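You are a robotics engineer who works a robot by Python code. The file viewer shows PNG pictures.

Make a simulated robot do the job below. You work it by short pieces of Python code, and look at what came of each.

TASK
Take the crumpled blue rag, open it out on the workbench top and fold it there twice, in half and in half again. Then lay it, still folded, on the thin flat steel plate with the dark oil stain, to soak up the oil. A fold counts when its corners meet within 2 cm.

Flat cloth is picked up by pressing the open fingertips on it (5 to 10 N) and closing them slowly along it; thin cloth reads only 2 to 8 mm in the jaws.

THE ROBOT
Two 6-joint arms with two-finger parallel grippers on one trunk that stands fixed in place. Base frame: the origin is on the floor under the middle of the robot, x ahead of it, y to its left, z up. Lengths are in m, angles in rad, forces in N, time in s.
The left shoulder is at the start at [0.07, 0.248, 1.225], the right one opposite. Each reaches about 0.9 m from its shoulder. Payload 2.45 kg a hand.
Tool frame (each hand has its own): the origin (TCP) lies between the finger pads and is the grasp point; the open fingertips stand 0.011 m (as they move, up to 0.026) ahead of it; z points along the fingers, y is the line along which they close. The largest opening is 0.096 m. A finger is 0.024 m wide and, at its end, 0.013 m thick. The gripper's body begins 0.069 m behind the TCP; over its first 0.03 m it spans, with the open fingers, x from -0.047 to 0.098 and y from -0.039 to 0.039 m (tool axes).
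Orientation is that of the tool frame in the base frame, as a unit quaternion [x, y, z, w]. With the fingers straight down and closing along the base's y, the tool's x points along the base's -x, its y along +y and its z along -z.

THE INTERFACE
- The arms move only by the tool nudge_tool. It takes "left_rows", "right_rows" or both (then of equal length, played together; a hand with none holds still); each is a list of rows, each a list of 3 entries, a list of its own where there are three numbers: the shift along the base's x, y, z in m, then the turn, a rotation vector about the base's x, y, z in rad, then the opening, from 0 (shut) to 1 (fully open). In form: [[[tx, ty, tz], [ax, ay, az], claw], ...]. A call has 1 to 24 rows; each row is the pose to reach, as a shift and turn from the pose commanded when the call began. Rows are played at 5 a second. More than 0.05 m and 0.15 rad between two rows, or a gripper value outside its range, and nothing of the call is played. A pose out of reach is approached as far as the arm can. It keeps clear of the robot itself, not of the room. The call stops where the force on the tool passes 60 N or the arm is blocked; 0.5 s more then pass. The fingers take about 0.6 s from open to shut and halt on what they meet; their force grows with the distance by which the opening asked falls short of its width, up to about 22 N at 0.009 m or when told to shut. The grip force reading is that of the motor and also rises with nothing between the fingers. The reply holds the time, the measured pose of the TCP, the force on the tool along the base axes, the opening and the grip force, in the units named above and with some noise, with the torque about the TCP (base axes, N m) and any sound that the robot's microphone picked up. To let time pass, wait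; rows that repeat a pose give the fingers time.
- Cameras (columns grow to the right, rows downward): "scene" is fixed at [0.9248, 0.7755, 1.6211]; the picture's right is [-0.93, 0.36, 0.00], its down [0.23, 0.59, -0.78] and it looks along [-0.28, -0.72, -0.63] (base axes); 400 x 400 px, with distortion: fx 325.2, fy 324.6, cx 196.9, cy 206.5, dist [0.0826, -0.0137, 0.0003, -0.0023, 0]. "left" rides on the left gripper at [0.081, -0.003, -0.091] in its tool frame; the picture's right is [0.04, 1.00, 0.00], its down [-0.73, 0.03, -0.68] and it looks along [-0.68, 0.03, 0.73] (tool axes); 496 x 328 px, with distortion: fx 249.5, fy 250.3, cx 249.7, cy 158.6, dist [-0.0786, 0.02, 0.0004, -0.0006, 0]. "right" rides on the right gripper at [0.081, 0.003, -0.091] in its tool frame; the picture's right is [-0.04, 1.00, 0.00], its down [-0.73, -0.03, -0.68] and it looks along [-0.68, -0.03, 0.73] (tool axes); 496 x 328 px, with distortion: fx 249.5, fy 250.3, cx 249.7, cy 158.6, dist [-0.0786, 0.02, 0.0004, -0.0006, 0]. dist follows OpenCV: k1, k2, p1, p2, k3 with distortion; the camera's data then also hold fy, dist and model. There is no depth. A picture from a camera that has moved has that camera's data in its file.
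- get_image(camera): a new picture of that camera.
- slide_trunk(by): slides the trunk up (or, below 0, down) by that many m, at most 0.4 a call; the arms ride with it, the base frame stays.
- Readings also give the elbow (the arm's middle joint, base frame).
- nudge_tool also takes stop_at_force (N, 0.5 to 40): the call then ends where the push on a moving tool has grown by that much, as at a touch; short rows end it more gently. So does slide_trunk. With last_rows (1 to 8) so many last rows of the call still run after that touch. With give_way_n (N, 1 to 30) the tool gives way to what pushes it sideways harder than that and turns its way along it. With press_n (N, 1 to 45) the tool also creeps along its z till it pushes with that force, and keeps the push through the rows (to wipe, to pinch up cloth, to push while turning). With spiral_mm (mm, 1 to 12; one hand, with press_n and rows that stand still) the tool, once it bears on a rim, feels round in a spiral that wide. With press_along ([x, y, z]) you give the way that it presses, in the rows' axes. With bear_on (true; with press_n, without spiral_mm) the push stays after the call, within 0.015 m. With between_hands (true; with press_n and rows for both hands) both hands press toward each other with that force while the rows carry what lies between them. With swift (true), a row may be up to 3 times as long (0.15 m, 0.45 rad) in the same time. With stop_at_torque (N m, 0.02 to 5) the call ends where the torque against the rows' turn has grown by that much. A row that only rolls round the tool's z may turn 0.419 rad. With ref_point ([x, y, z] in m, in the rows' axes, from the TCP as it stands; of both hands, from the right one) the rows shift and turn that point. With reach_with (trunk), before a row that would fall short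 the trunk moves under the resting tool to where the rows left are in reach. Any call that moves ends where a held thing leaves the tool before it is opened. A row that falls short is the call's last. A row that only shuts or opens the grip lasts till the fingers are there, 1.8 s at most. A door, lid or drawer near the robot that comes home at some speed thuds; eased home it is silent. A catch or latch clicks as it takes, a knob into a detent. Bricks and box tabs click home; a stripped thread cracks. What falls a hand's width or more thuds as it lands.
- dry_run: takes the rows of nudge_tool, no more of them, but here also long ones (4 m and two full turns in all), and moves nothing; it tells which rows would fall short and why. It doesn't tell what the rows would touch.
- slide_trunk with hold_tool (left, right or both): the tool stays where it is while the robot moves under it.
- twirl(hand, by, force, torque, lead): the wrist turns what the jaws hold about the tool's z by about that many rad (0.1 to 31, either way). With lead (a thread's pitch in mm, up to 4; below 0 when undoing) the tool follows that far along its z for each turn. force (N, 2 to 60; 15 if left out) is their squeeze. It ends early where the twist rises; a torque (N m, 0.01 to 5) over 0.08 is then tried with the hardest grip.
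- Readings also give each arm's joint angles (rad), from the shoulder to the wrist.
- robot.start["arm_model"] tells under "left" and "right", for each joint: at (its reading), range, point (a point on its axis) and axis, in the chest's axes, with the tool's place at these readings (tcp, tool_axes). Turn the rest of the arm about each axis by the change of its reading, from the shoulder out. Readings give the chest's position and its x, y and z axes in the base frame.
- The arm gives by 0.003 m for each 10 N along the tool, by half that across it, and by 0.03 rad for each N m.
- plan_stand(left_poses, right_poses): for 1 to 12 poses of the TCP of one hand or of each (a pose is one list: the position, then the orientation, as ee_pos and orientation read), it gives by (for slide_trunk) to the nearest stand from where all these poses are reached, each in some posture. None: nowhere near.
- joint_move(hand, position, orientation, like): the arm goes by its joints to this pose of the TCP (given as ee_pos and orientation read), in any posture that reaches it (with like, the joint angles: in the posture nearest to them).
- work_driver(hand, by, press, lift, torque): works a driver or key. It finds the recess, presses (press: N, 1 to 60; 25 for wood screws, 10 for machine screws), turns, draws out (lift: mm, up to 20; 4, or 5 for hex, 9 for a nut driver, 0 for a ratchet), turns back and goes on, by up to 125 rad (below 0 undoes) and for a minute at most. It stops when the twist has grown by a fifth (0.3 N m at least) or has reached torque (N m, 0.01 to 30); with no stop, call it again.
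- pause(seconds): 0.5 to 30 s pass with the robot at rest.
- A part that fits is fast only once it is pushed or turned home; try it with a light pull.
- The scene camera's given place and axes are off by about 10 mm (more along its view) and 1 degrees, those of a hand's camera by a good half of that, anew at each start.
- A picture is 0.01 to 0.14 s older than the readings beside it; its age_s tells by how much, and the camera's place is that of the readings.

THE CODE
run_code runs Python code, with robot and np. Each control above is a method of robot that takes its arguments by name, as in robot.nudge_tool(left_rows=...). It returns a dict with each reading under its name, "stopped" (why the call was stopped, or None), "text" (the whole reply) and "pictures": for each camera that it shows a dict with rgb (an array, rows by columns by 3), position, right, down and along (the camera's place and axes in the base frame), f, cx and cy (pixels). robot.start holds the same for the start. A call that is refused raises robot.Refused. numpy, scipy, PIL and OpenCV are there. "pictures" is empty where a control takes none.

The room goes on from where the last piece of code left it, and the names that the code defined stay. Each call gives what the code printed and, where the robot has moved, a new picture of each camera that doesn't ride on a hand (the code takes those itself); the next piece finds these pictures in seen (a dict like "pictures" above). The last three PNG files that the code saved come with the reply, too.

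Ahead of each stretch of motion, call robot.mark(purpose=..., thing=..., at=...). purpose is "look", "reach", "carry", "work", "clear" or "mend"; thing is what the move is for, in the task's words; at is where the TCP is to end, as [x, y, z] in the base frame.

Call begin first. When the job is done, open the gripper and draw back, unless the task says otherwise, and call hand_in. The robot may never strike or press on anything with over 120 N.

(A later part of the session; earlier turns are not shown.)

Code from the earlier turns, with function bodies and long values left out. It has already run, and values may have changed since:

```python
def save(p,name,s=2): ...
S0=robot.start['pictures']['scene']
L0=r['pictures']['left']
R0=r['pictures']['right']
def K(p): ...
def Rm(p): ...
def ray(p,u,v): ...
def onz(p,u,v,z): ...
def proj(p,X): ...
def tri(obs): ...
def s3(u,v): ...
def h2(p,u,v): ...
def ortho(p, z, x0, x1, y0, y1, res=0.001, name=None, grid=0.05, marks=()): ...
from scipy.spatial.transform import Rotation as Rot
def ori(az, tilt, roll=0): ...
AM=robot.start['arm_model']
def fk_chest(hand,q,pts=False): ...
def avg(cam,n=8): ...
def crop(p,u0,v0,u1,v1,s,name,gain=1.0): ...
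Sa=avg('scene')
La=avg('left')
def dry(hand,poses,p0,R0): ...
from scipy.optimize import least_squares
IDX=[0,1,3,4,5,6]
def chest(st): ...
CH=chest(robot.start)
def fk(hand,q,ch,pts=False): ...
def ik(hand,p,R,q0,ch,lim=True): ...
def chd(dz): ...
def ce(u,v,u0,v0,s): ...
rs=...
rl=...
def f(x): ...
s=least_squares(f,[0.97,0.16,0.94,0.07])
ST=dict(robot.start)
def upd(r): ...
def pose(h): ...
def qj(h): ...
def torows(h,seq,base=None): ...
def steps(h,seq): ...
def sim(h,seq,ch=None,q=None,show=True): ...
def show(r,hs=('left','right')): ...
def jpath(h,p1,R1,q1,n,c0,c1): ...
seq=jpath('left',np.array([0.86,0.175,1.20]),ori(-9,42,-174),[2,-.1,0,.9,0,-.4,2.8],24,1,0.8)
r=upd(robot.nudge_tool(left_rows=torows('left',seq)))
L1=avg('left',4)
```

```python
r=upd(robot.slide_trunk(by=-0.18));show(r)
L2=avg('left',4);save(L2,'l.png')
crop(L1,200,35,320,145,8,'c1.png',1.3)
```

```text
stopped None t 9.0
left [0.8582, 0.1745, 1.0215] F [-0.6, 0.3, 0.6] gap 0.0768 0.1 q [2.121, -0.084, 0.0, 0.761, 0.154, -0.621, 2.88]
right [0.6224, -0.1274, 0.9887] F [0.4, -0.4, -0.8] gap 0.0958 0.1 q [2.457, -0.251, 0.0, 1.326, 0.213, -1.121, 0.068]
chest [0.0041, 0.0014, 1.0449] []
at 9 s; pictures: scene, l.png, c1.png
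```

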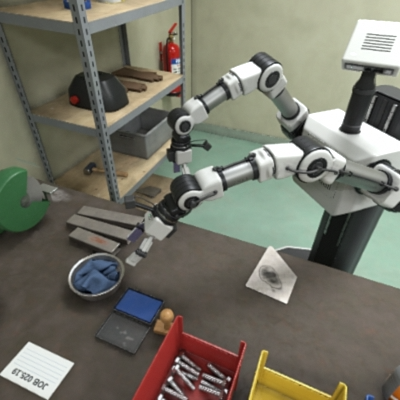

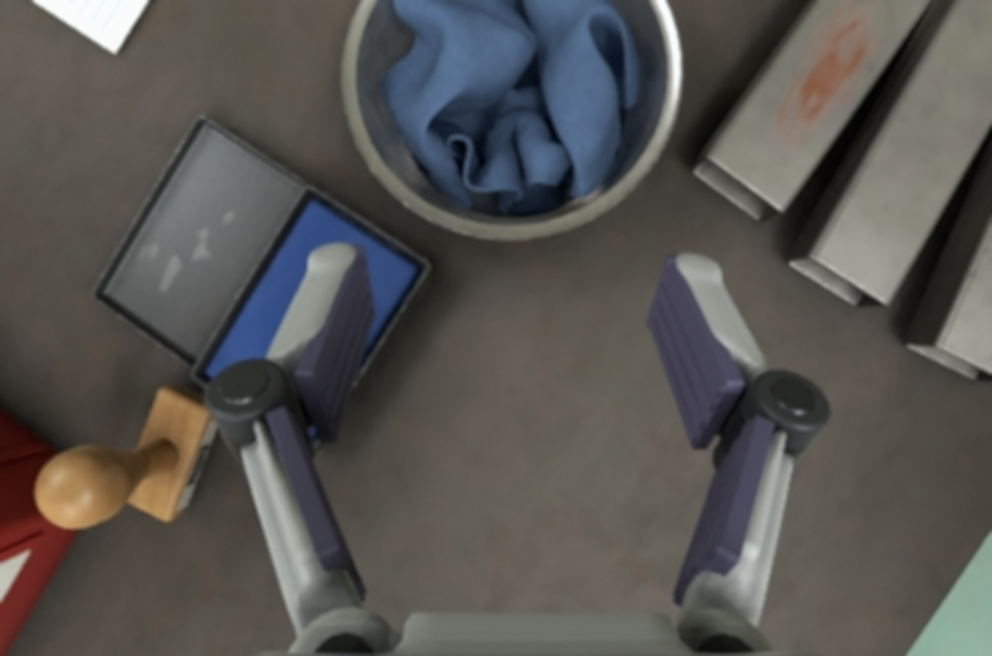

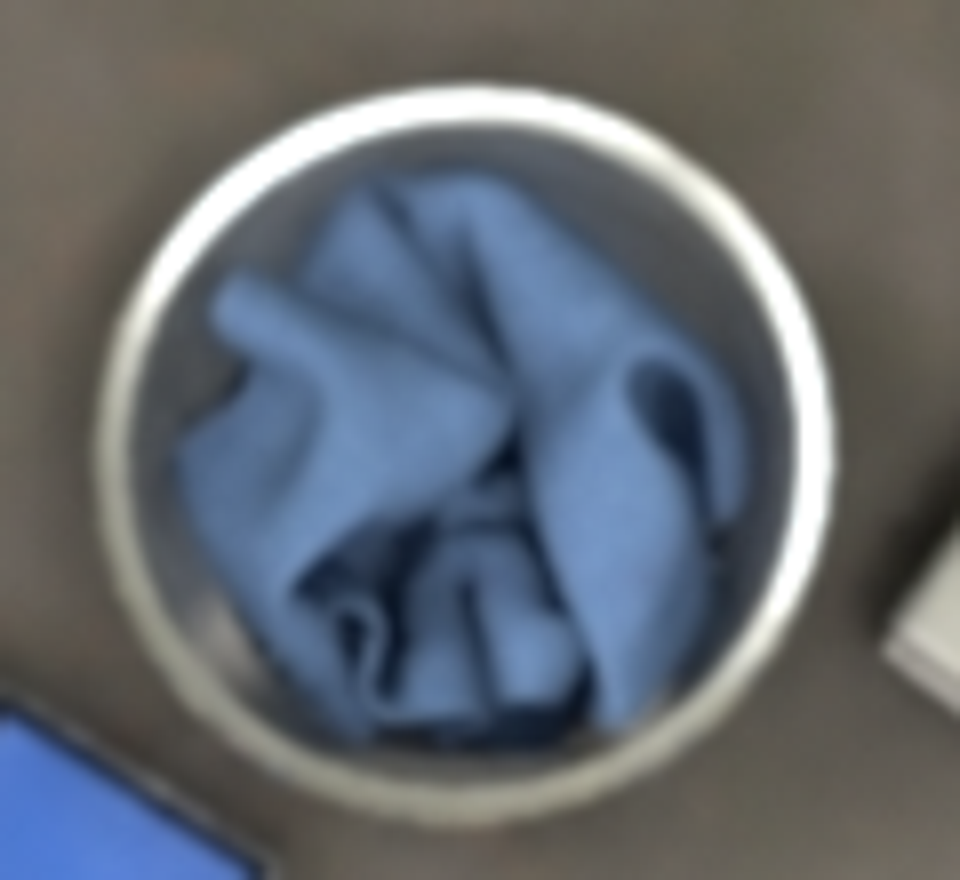

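```python
feats=dict(pA=[('S',811,737),('L0',357,76)],pB=[('S',893,832),('L0',540,76)],pC=[('S',861,911),('L0',609,178)],pD=[('S',737,856),('L0',499,249)],
 card1=[('S',88,1025),('L0',459,520),('L1',355,35)],card2=[('S',223,1090),('L0',517,493),('R0',899,406),('L1',276,157),('L2',116,53)],card3=[('S',145,1197),('L0',548,512),('R0',918,431),('L1',208,113)],
 ink1=[('S',388,864),('L0',414,440),('R0',838,322),('L1',469,286),('L2',430,265)],ink2=[('S',493,905),('L0',472,403),('R0',948,263),('L1',399,392)],
 lid1=[('S',288,1011),('L1',333,199),('L2',202,116)],lid2=[('S',404,1059),('L1',269,302),('L2',95,295)],
 stamp=[('S',501,944),('L0',531,452),('L2',78,487)],
 bar=[('S',435,655),('R0',609,243),('L1',801,352)],bar2=[('S',250,617),('R0',470,391),('L1',910,110)],
 bar3=[('S',206,707),('L1',738,69)],bar4=[('S',201,666),('L1',817,53)],bar5=[('S',335,757),('L1',622,232),('L2',703,157)],bar6=[('S',359,731),('L1',667,256),('L2',781,213)])
PIC=dict(S=S0,L0=L0,L1=L1,L2=L2,R0=R0)
def corr(p,x):
    R=Rm(p);q=dict(p);q['position']=np.array(p['position'])+R.T@x[:3];Rn=Rot.from_rotvec(x[3:]).as_matrix()@R
    q['right'],q['down'],q['along']=Rn;return q
def uv(n,u,v):
    s=3 if n=='S' else 2;return np.array([(u+.5)/s-.5,(v+.5)/s-.5])
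names=list(feats);X0=[tri([(PIC[n],*uv(n,u,v)) for n,u,v in feats[k]])[0] for k in names]
def res(x):
    c={n:corr(p,x[{'S':0,'L':6,'R':12}[n[0]]:][:6]) for n,p in PIC.items()};out=[]
    for i,k in enumerate(names):
        for n,u,v in feats[k]: out+=list((proj(c[n],x[18+3*i:21+3*i])[0]-uv(n,u,v))/0.7)
    out+=list(x[:18]/np.r_[[.007,.007,.012],[.012]*3,[.004]*3,[.007]*3,[.004]*3,[.007]*3])
    z=lambda k:x[20+3*names.index(k)]
    out+=[(z(k)-z('card2')-0.002)/0.001 for k in('pA','pB','pC','pD')]+[(z(k)-z('card2'))/0.001 for k in('card1','card3')]
    return np.array(out)
s=least_squares(res,np.r_[np.zeros(18),np.ravel(X0)],loss='soft_l1')
print(s.x[:18].reshape(3,6),np.std(s.fun))
for i,k in enumerate(names): print(k,s.x[18+3*i:21+3*i])
CAL=dict(scene=s.x[:6],left=s.x[6:12],right=s.x[12:18])
cS,cL1,cL2=corr(Sa,CAL['scene']),corr(L1,CAL['left']),corr(L2,CAL['left'])
def f(x):
    out=[]
    for p,pts in ((cS,rs),(cL1,[ce(u,v,200,35,8) for u,v in [(112,450),(215,215),(470,103),(715,205),(815,460),(712,705),(465,803),(210,700)]]),(cL2,[((u+.5)/2-.5,(v+.5)/2-.5) for u,v in [(350,75),(372,160),(430,210),(510,231),(600,202),(655,140),(674,70)]])):
        for u,v in pts: out.append(np.linalg.norm(onz(p,u,v,x[2])[:2]-x[:2])-x[3])
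    return out
s2=least_squares(f,[0.97,0.16,0.94,0.07]);print('rim',s2.x,np.std(s2.fun))
for n,a,b,c in [('peak',(480,355),(505,410),(535,48)),('leftflap',(335,550),(222,300),None),('rightnear',(750,278),(610,730),(582,195)),('rightfar',(440,240),(680,355),(607,8)),('mid',(705,320),(545,665),(545,170)),('loop',(645,425),(360,605),(458,135)),('leftnear',(715,495),(280,590),(428,125))]:
    o=[(cS,*ce(*a,55,240,12)),(cL1,*ce(*b,200,35,8))]+([h2(cL2,*c)] if c else [])
    print(n,*tri(o))
crop(L2,160,0,350,130,6,'c1.png',1.4)
```

```text
[[-0.0042 -0.0039 -0.0059 -0.0007 -0.0121  0.0016]
 [ 0.0001 -0.0043  0.0028 -0.0047  0.0093 -0.0024]
 [-0.0005  0.0052 -0.0014 -0.0043 -0.0018  0.0037]] 0.6554381058522752
pA [0.4503 0.2047 0.9027]
pB [0.4463 0.3361 0.9027]
pC [0.5232 0.3987 0.9028]
pD [0.5959 0.3111 0.9031]
card1 [1.1305 0.2625 0.9011]
card2 [1.0406 0.3528 0.9009]
card3 [1.0944 0.4067 0.9026]
ink1 [0.8923 0.2082 0.906 ]
ink2 [0.8182 0.2845 0.9049]
lid1 [0.9923 0.3093 0.9028]
lid2 [0.9157 0.3833 0.9057]
stamp [0.8294 0.3556 0.963 ]
bar [ 0.7829 -0.0434  0.9166]
bar2 [ 0.958  -0.1705  0.9253]
bar3 [ 1.0187 -0.0424  0.9211]
bar4 [ 1.0182 -0.108   0.9226]
bar5 [0.9103 0.0795 0.9255]
bar6 [0.8814 0.0463 0.9162]
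rim [0.961  0.1541 0.9395 0.0681] 0.0009491402476575921
peak [0.964  0.1438 0.9449] [0.0004, 0.0015, 0.0012]
leftflap [0.9968 0.1922 0.9512] [0.0012, 0.0012]
rightnear [0.9033 0.1367 0.937 ] [0.0011, 0.0009, 0.0008]
rightfar [0.9672 0.1127 0.9524] [0.0007, 0.0016, 0.0017]
mid [0.9162 0.148  0.94  ] [0.0002, 0.0013, 0.0014]
loop [0.9339 0.1796 0.9481] [0.0004, 0.0007, 0.0005]
leftnear [0.9349 0.1943 0.9447] [0.0132, 0.006, 0.0073]
at 9 s; pictures: c1.png
```

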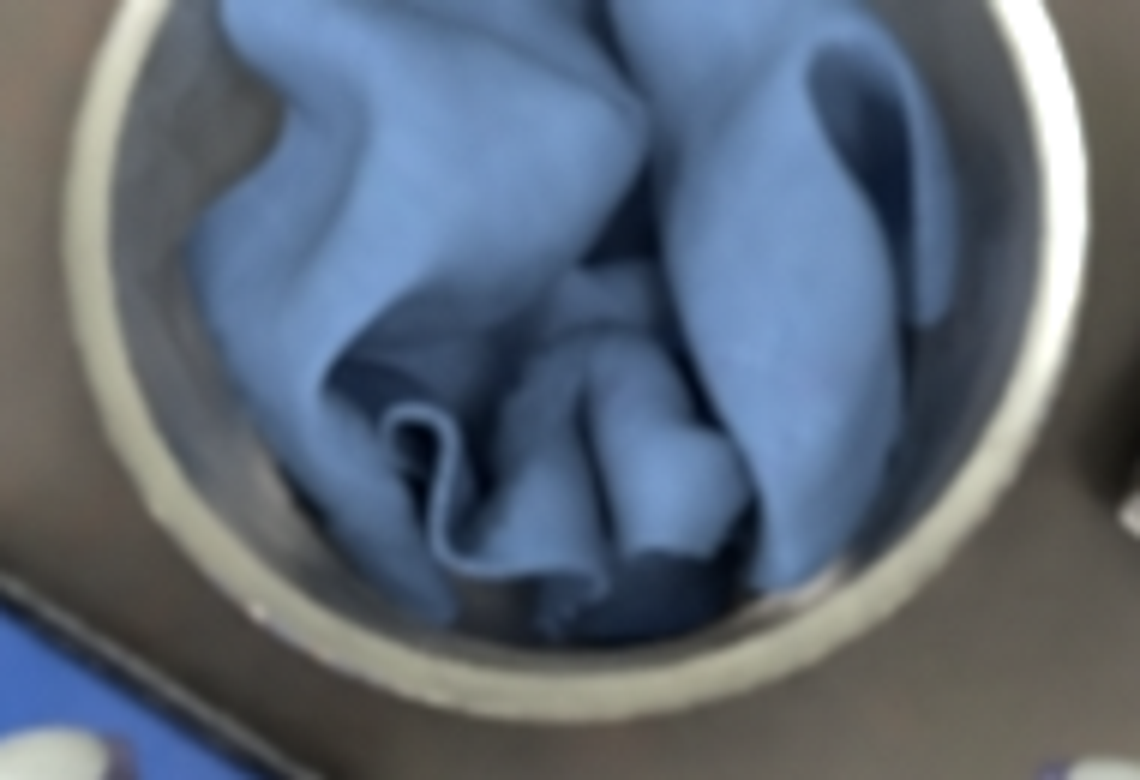

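```python
g=dict(cL2);g['rgb']=np.clip(cL2['rgb']*1.4,0,255)
ortho(g,0.94,0.86,1.02,0.06,0.25,0.0002,'o1.png',0.01);
pre=np.array([0.905,0.167,0.985]);Rg=ori(-9,57,-174)
for p,t in [((0.92,0.162,0.943),55),((0.92,0.162,0.943),58),((0.925,0.162,0.941),58),((0.925,0.162,0.941),62)]:
    q,e=ik('left',np.array(p)-[0.003,0.001,-0.0013],ori(-9,t,-174),qj('left'),chest(ST));print(p,t,q,e)
```

```text
(0.92, 0.162, 0.943) 55 [ 1.8091 -0.0913  0.      0.4643  0.1819 -0.3885  2.8473] 1.2963893003446945e-11
(0.92, 0.162, 0.943) 58 [ 1.8446 -0.0918  0.      0.5715  0.2738 -0.2677  2.7576] 2.6587418677743408e-11
(0.925, 0.162, 0.941) 58 [ 1.8035 -0.0903  0.      0.4876  0.2318 -0.3091  2.7973] 4.5116169765758584e-08
(0.925, 0.162, 0.941) 62 [ 1.8377 -0.0908  0.      0.6039  0.4564 -0.1657  2.575 ] 2.3223428876066474e-12
at 9 s; pictures: o1.png
```

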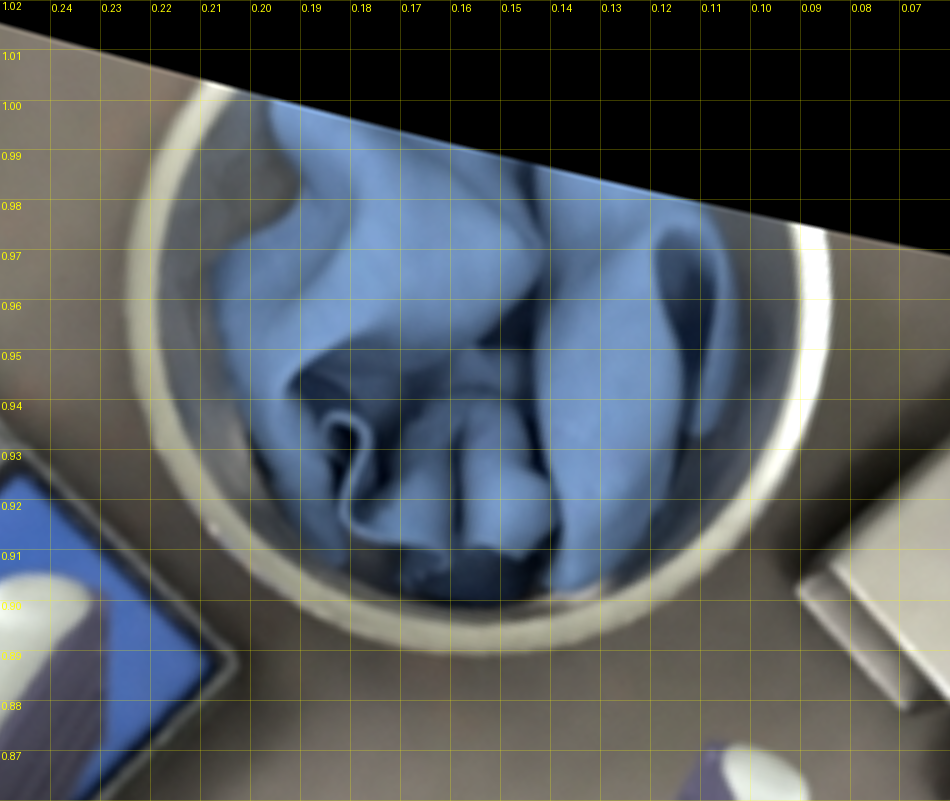

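```python
from scipy.spatial.transform import Slerp
def line(a,b,n=None,ds=0.035,da=0.12):
    (p0,R0,c0),(p1,R1,c1)=a,b;p0=np.array(p0,float);p1=np.array(p1,float)
    rv=(R1*R0.inv()).as_rotvec()
    n=n or max(1,int(np.ceil(max(np.linalg.norm(p1-p0)/ds,np.linalg.norm(rv)/da))))
    return [(p0+(p1-p0)*i/n,Rot.from_rotvec(rv*i/n)*R0,c0+(c1-c0)*i/n) for i in range(1,n+1)]
CL=dict(left=0.8,right=1.0)
def cur(h): return (*pose(h),CL[h])
def path(h,wps,**k):
    a=cur(h);seq=[]
    for w in wps:
        seq+=line(a,w[:3],n=(w[3] if len(w)>3 else None),**k);a=w[:3]
    return seq
def move(left=None,right=None,dry=False,**k):
    d={h:s for h,s in (('left',left),('right',right)) if s}
    n=max(len(s) for s in d.values());args={h+'_rows':torows(h,s+[s[-1]]*(n-len(s))) for h,s in d.items()}
    if dry:
        r=robot.dry_run(**args);print(n,[steps(h,s) for h,s in d.items()],r['text']);return r['text'].startswith('every row')
    r=upd(robot.nudge_tool(**args,**k))
    for h,s in d.items(): CL[h]=s[-1][2]
    show(r,tuple(d));return r
def pic(cam,n=4): return corr(avg(cam,n),CAL[cam])
seq=path('left',[([0.90,0.165,0.998],ori(-7,55,-174),0.55,4),([0.925,0.161,0.975],ori(-7,61,-174),0.48,3)])
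move(left=seq+line(seq[-1],([0.930,0.160,0.945],ori(-7,61,-174),0.48),3),dry=True)
if move(left=seq,dry=True):
    move(left=seq);L3=pic('left');save(L3,'l.png');S=pic('scene');crop(S,50,200,190,320,7,'s.png',1.2)
```

```text
10 [(np.float64(0.0122), 0.0564)] every row is in reach
7 [(np.float64(0.0122), 0.0564)] every row is in reach
stopped None t 11.0
left [0.9269, 0.1598, 0.9766] F [1.0, 0.0, 0.3] gap 0.0457 0.1 q [1.881, -0.101, 0.0, 0.564, 0.155, -0.257, 2.901]
chest [0.0045, 0.0014, 1.0448] []
at 11 s; pictures: scene, l.png, s.png
```

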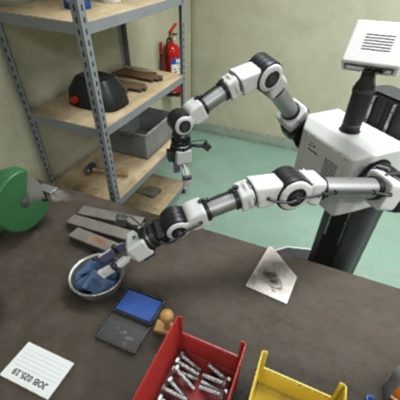

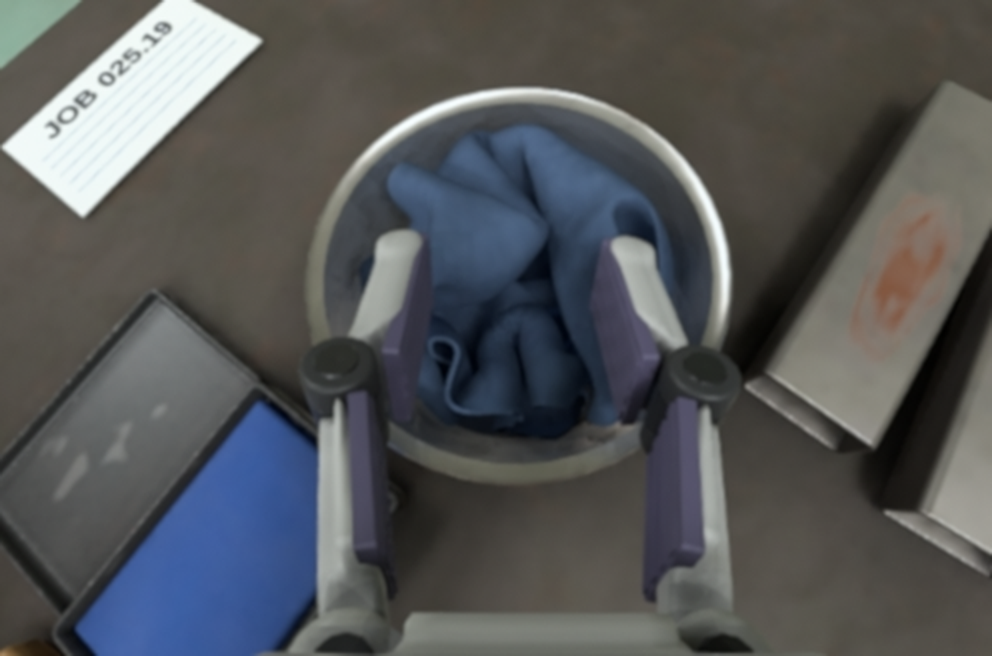

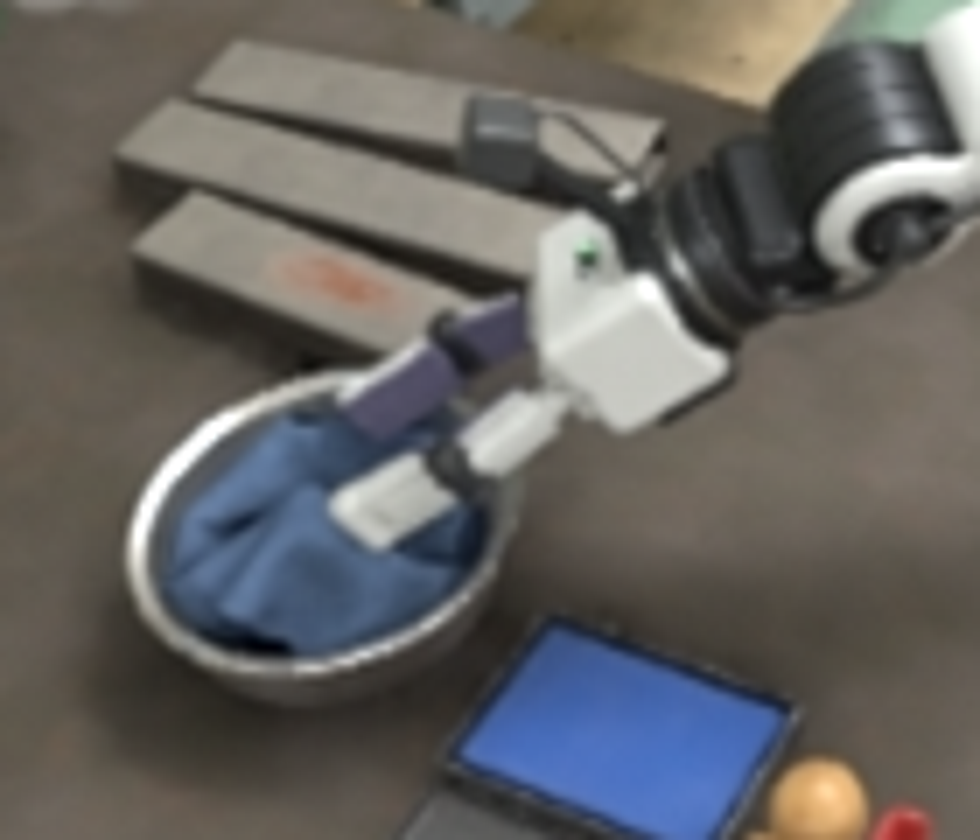

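```python
r3=[uv('L',u,v) for u,v in [(315,290),(345,190),(420,120),(520,96),(620,120),(695,190),(723,290),(600,455),(520,472),(440,455)]]
def f(x):
    out=[]
    for p,pts in ((cS,rs),(L3,r3),(cL1,[ce(u,v,200,35,8) for u,v in [(112,450),(215,215),(470,103),(715,205),(815,460),(712,705),(465,803),(210,700)]]),(cL2,[((u+.5)/2-.5,(v+.5)/2-.5) for u,v in [(350,75),(372,160),(430,210),(510,231),(600,202),(655,140),(674,70)]])):
        for u,v in pts: out.append(np.linalg.norm(onz(p,u,v,x[2])[:2]-x[:2])-x[3])
    return out
s2=least_squares(f,[0.97,0.16,0.94,0.07]);print('rim',s2.x,np.std(s2.fun))
print(tri([h2(L3,440,340),h2(cL2,458,135)]),tri([h2(L3,545,232),h2(cL2,535,48)]))
zr=s2.x[2]
seq=path('left',[([0.929,0.160,zr+0.005],ori(-7,61,-174),0.48,4)])
r=move(left=seq,stop_at_force=2.5)
L=pic('left');save(L,'l.png');S=pic('scene');crop(S,50,200,190,320,7,'s.png',1.2)
```

```text
rim [0.9611 0.1539 0.9392 0.068 ] 0.0008821066716152066
(array([0.9362, 0.1807, 0.9431]), [0.0004, 0.0004]) (array([1.0155, 0.1307, 0.8471]), [0.0009, 0.0009])
stopped stopped in row 4 (left hand): the force on the tool changed by as much as was asked; the commanded pose now lies on the row's line, as far along as the tool got t 13.0
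left [0.9279, 0.1612, 0.9475] F [0.1, -0.4, 0.6] gap 0.0457 0.0 q [1.85, -0.099, 0.0, 0.586, 0.202, -0.195, 2.85]
chest [0.0052, -0.0003, 1.0444] []
at 13 s; pictures: scene, l.png, s.png
```

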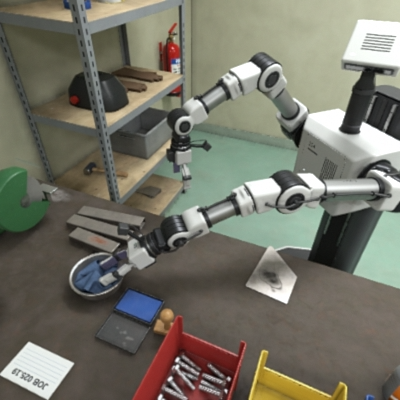

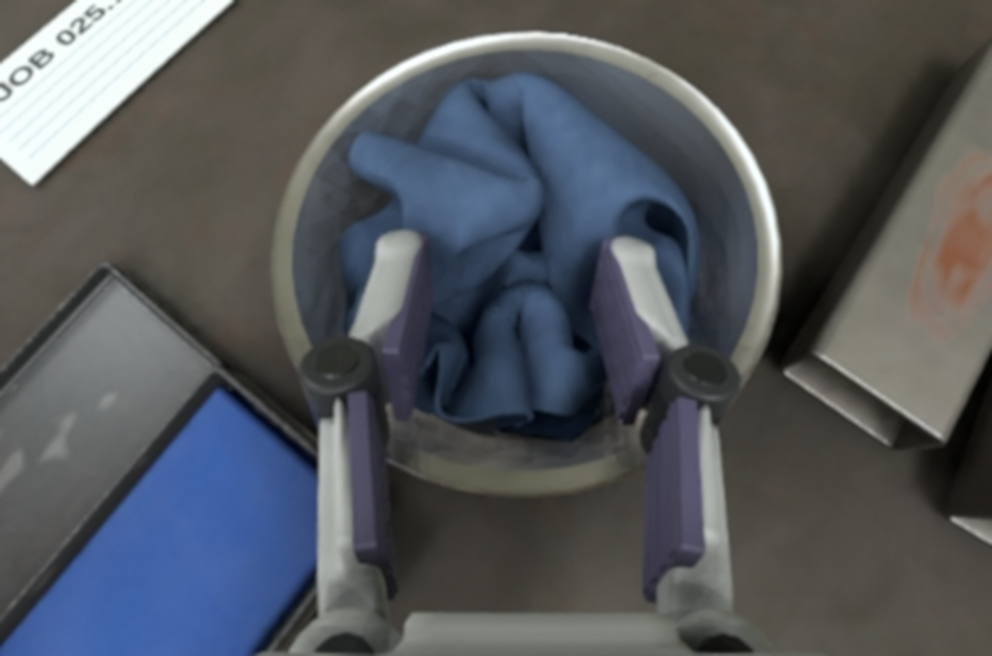

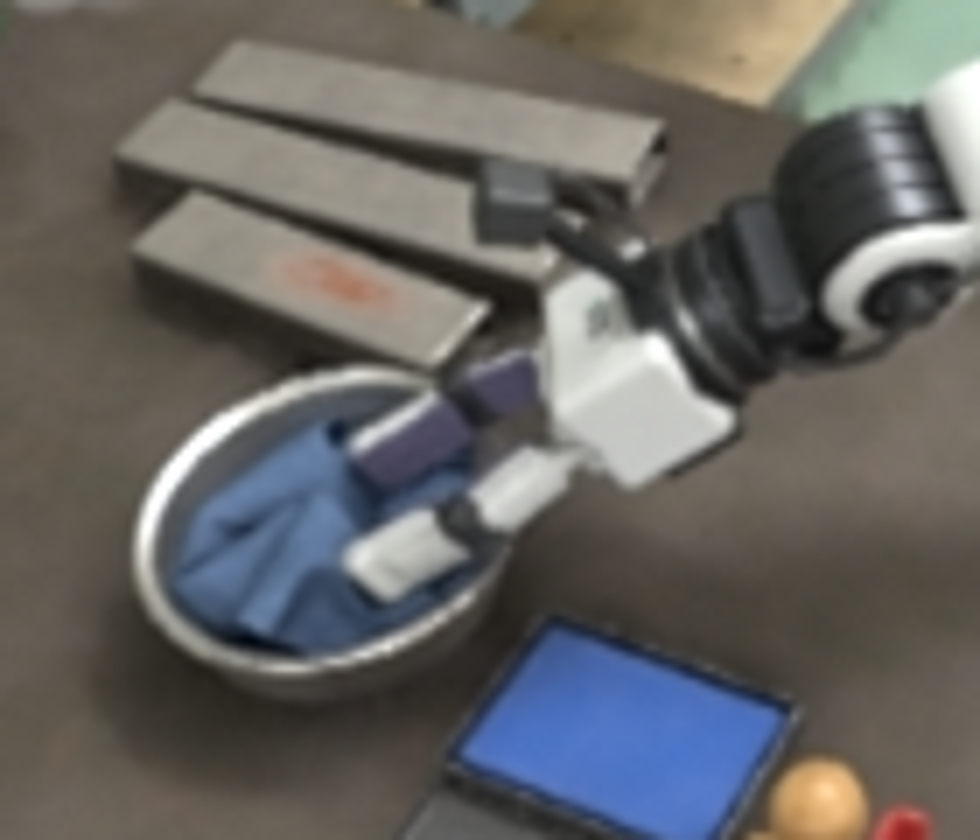

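```python
p,R=pose('left')
seq=path('left',[(p+[0.0,0,-0.002],R,0.0,6)])+[(p+[0,0,-0.002],R,0.0)]
r=move(left=seq)
L=pic('left');save(L,'l.png');S=pic('scene');crop(S,50,200,190,320,7,'s.png',1.2)
```

```text
stopped None t 35.5
left [0.9268, 0.1606, 0.9464] F [0.3, 0.5, 0.5] gap 0.0028 22.9 q [1.847, -0.103, 0.0, 0.588, 0.171, -0.188, 2.88]
chest [0.005, -0.0003, 1.0444] []
at 39 s; pictures: scene, l.png, s.png
```

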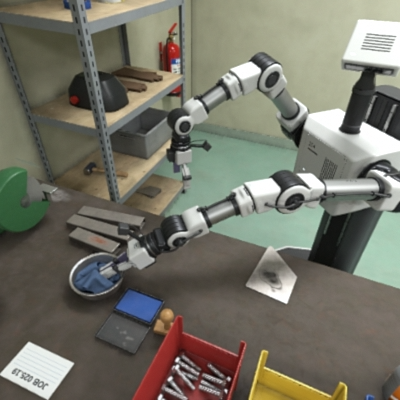

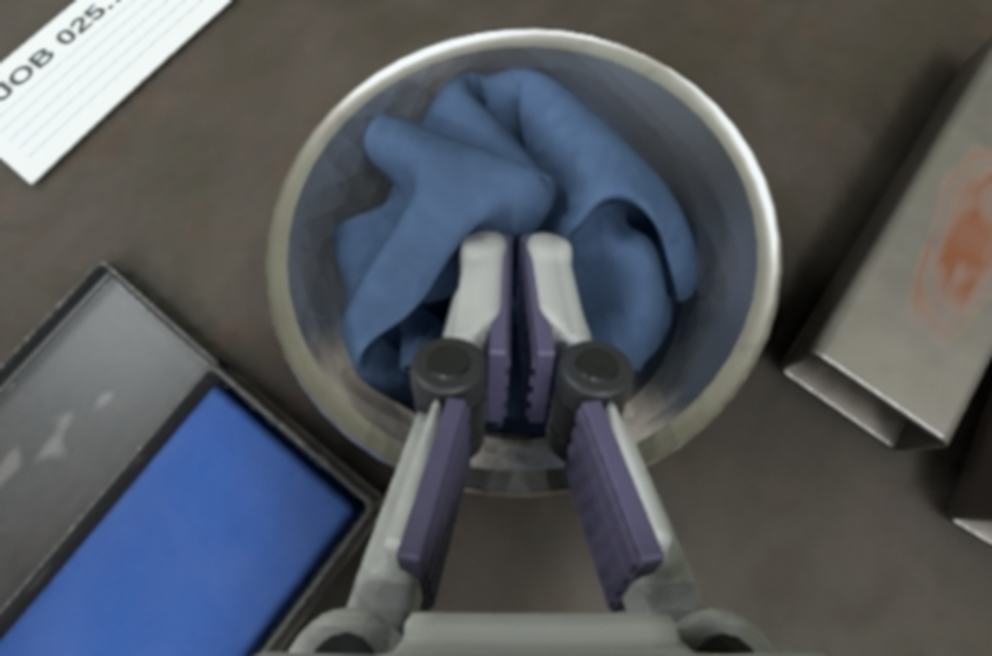

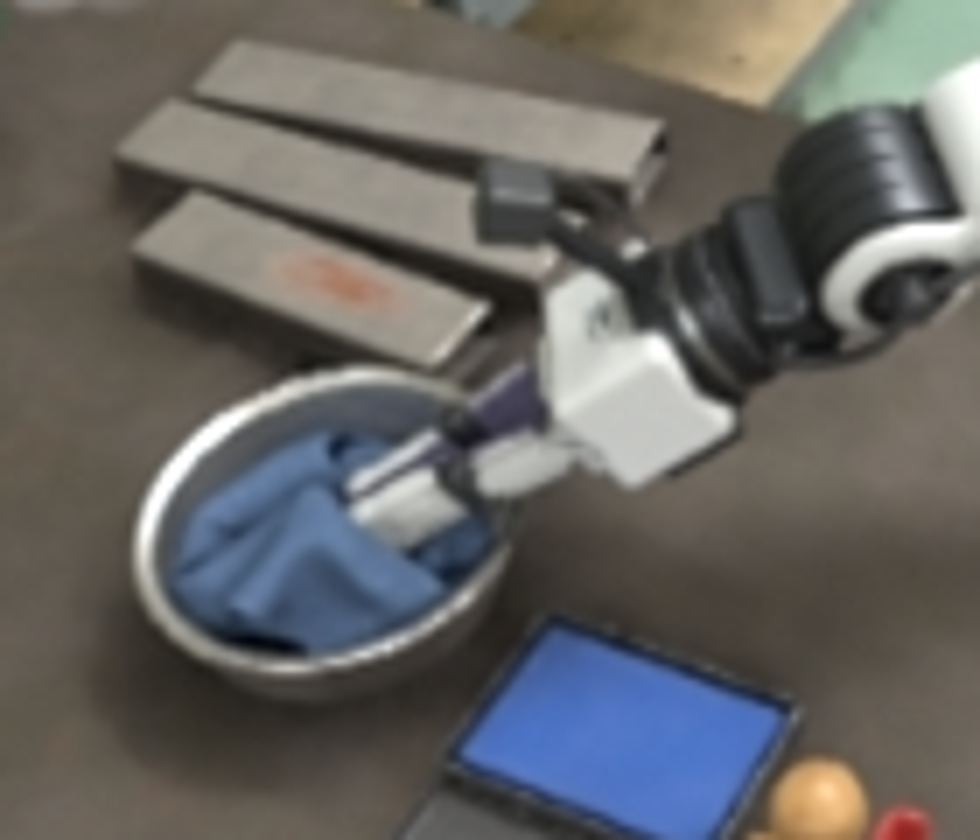

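```python
robot.mark(purpose='carry',thing='crumpled blue rag',at=[0.927,0.16,1.20])
r=upd(robot.slide_trunk(by=0.25));show(r)
L=pic('left',1);save(L,'l.png');S=pic('scene',1);crop(S,20,120,220,320,5,'s.png',1.2);Rr=pic('right',1);save(Rr,'r.png')
```

```text
stopped None t 43.4
left [0.9277, 0.1616, 1.1967] F [0.7, 0.2, -0.8] gap 0.002 23.9 q [1.855, -0.101, 0.0, 0.607, 0.187, -0.178, 2.864]
right [0.6226, -0.129, 1.2398] F [-0.4, -0.5, 0.3] gap 0.0958 0.2 q [2.459, -0.253, 0.0, 1.332, 0.216, -1.117, 0.066]
chest [0.0074, -0.0007, 1.294] []
at 45 s; pictures: scene, l.png, s.png, r.png
```

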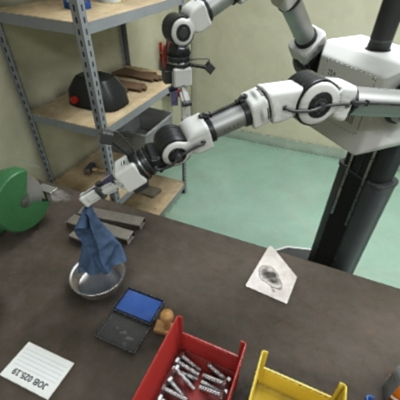

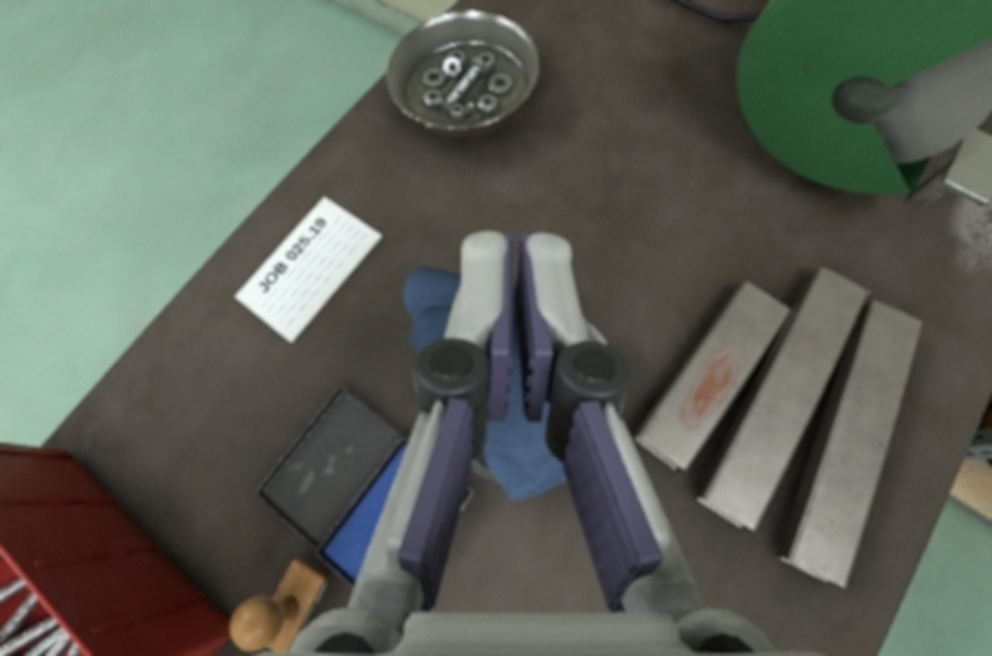

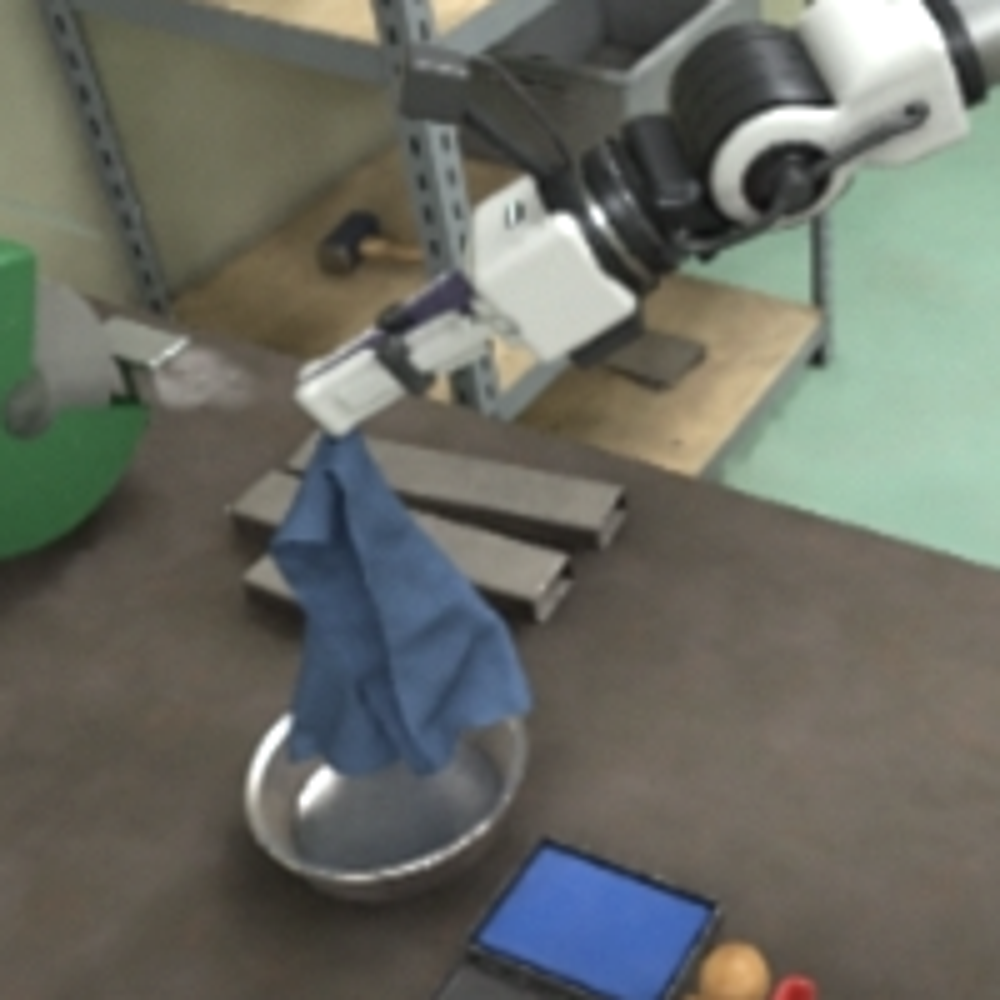

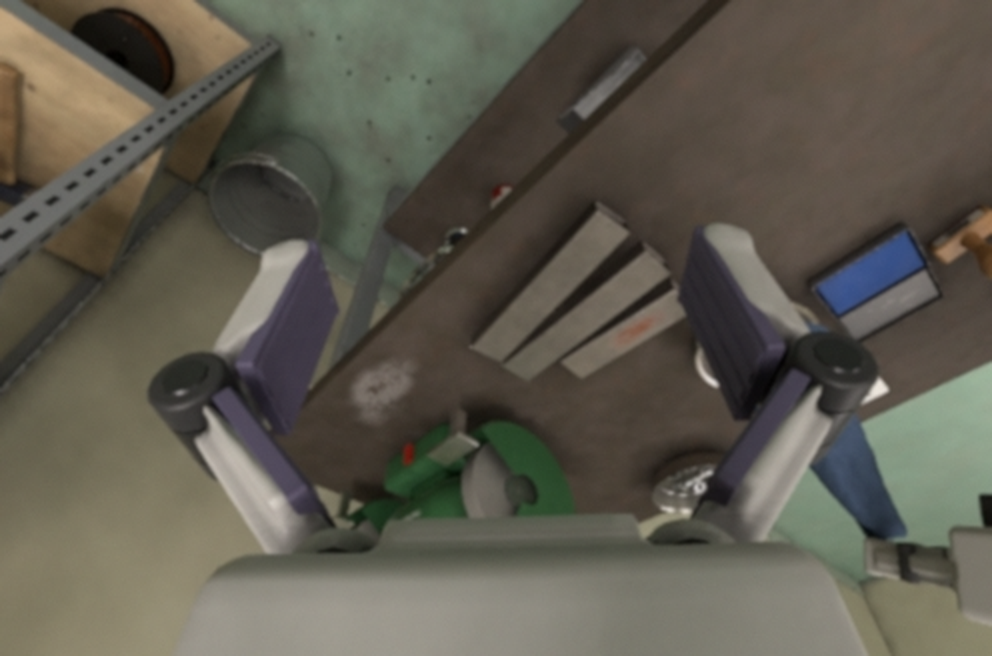

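```python
def onplane(p,u,v,X,n):
    o,d=ray(p,u,v);return o+d*np.dot(np.array(X)-o,n)/np.dot(d,n)
for u,v in [(340,435),(275,545),(295,755),(420,772),(530,705),(510,625)]:
    print((u,v),onplane(S,*ce(u,v,20,120,5),[0.93,0.16,1.1],[0,1,0]))
sl=path('left',[([0.72,0.19,1.20],ori(-7,25,-174),0.0,12)])
sr=path('right',[([0.60,-0.07,1.17],ori(55,15,0),0.8,12)])
sim('left',sl[::3]+sl[-1:]);sim('right',sr[::3]+sr[-1:]);move(left=sl,right=sr,dry=True)
```

```text
(340, 435) [0.9412 0.16   1.165 ]
(275, 545) [0.9799 0.16   1.1114]
(295, 755) [0.9995 0.16   0.9732]
(420, 772) [0.9444 0.16   0.9345]
(530, 705) [0.8828 0.16   0.9615]
(510, 625) [0.8853 0.16   1.0233]
[0.91  0.164 1.197] [ 1.91 -0.1   0.71  0.22 -0.19  2.83] 
[0.858 0.171 1.198] [ 2.08 -0.1   0.99  0.25 -0.24  2.81] 
[0.807 0.178 1.199] [ 2.21 -0.1   1.18  0.22 -0.33  2.83] 
[0.755 0.185 1.199] [ 2.31 -0.1   1.31  0.19 -0.45  2.86] 
[0.72 0.19 1.2 ] [ 2.36 -0.1   1.39  0.17 -0.54  2.87] 
[ 0.621 -0.124  1.234] [ 2.46 -0.27  1.35  0.24 -1.08 -0.02] 
[ 0.615 -0.109  1.217] [ 2.48 -0.3   1.45  0.33 -0.95 -0.31] 
[ 0.609 -0.095  1.199] [ 2.49 -0.32  1.53  0.45 -0.85 -0.63] 
[ 0.604 -0.08   1.182] [ 2.49 -0.35  1.59  0.6  -0.77 -0.97] 
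[ 0.6  -0.07  1.17] [ 2.48 -0.36  1.62  0.7  -0.74 -1.21] 
12 [(np.float64(0.0175), 0.0524), (np.float64(0.0078), 0.0827)] right hand would fall short: row 3, 4, 5, 6, 7, 8, 9, 10, 11, 12 (row 3: the arm would meet the robot's body; short by 0.005 m and 0.052 rad; the last pose is in reach with the trunk moved by -0.2 m; with reach_with the robot looks for a place from which the rows are in reach)
at 50 s; pictures: scene
```

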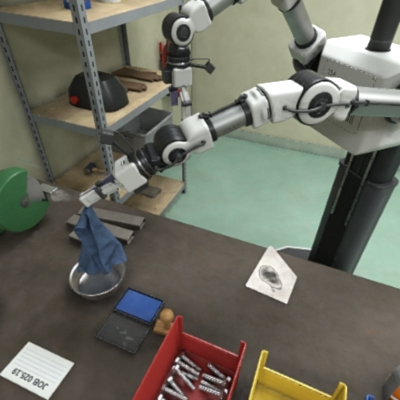

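```python
sl=path('left',[([0.72,0.19,1.20],ori(-7,25,-174),0.0,12)])
pr,Rr_=pose('right')
sr=path('right',[(pr,ori(68,0,0),1.0,12)])
if move(left=sl,right=sr,dry=True):
    robot.mark(purpose='carry',thing='crumpled blue rag',at=[0.72,0.19,1.20])
    move(left=sl,right=sr)
    L=pic('left',1);save(L,'l.png');S=pic('scene',1);crop(S,110,130,250,290,6,'s.png',1.3);Rr=pic('right',1);save(Rr,'r.png')
```

```text
12 [(np.float64(0.0175), 0.0524), (np.float64(0.0), 0.0989)] every row is in reach
stopped None t 57.4
left [0.7176, 0.1877, 1.1998] F [0.0, 0.6, 0.4] gap 0.0008 22.4 q [2.374, -0.108, 0.0, 1.41, 0.187, -0.522, 2.866]
right [0.6197, -0.1294, 1.2409] F [-1.1, -1.6, 0.2] gap 0.0958 0.0 q [2.466, -0.253, 0.0, 1.342, 0.215, -1.114, -1.121]
chest [0.0058, 0.0018, 1.2952] []
at 60 s; pictures: scene, l.png, s.png, r.png
```

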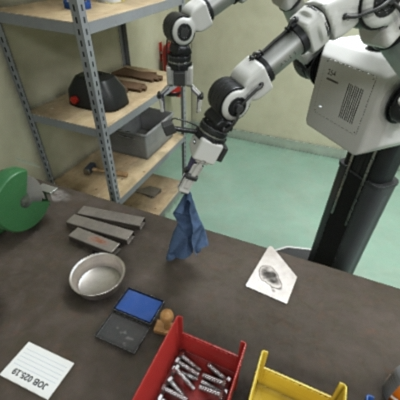

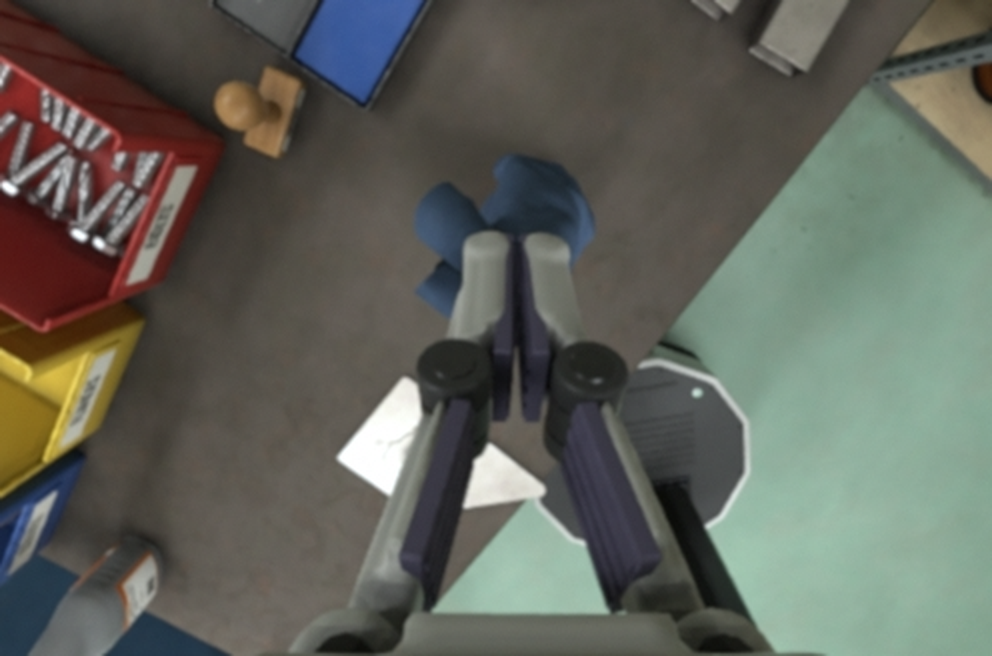

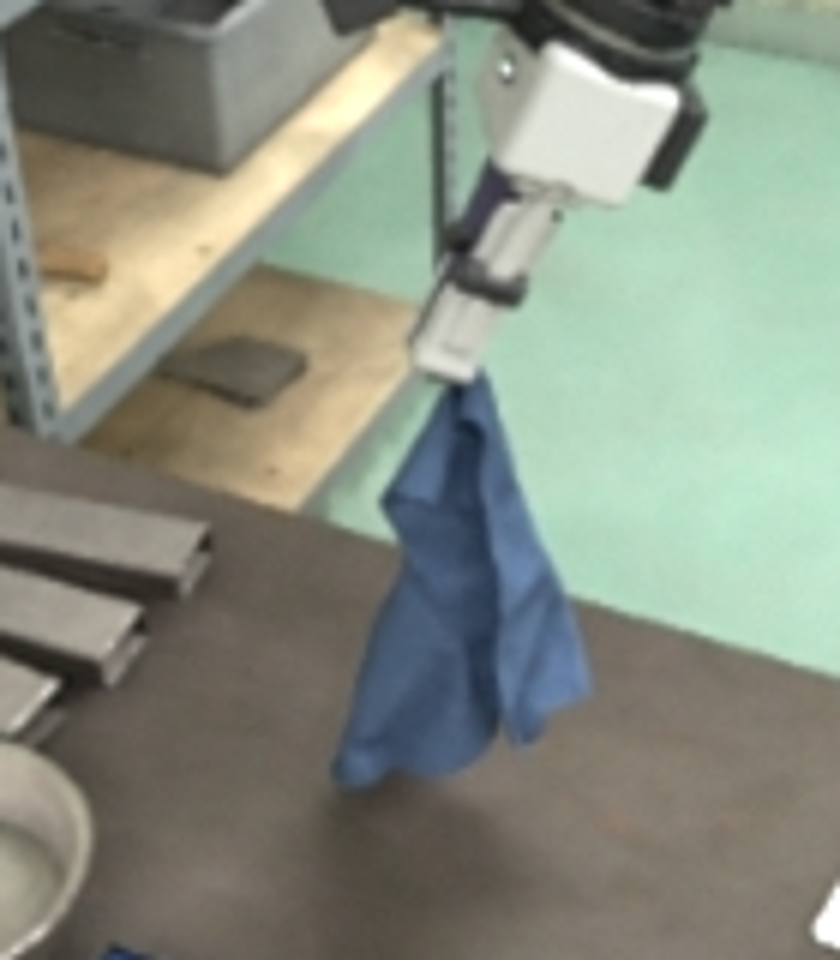

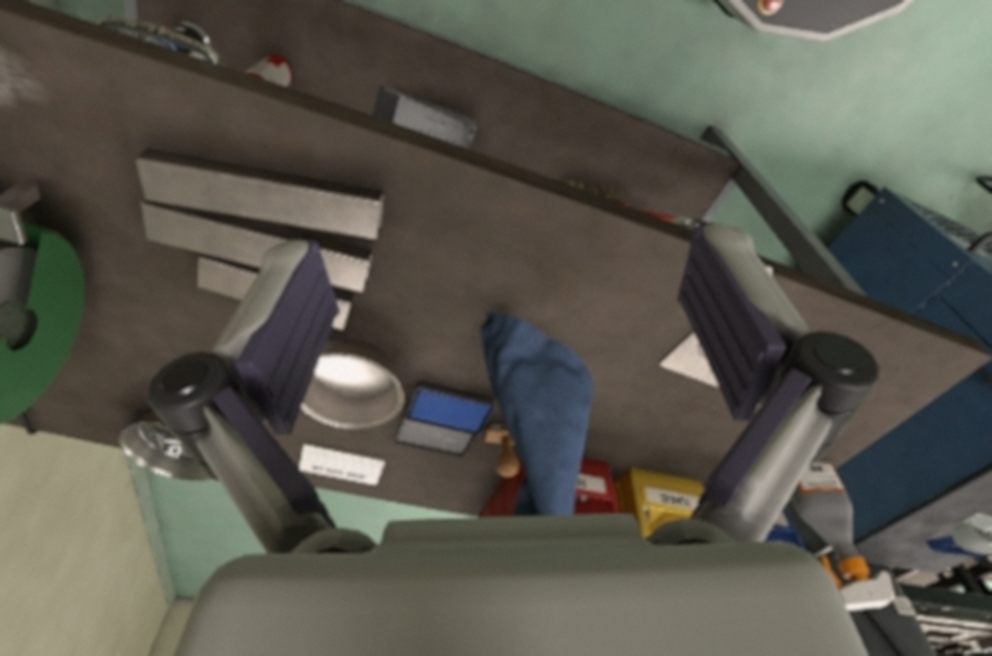

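```python
S=pic('scene',3);Rr=pic('right',2);L=pic('left',2)
crop(S,155,180,220,270,11,'s.png',1.5)
g=dict(Rr);crop(Rr,225,145,315,265,8,'r.png',1.9);crop(L,195,65,310,175,8,'l.png',2.0)
print(proj(Rr,[0.72,0.187,1.17]),proj(S,[0.72,0.187,1.17]),Rr['position'])
```

```text
[[273.6642 276.2422]] [[185.3167 190.5256]] [ 0.5885 -0.1985  1.3352]
at 66 s; pictures: s.png, r.png, l.png
```

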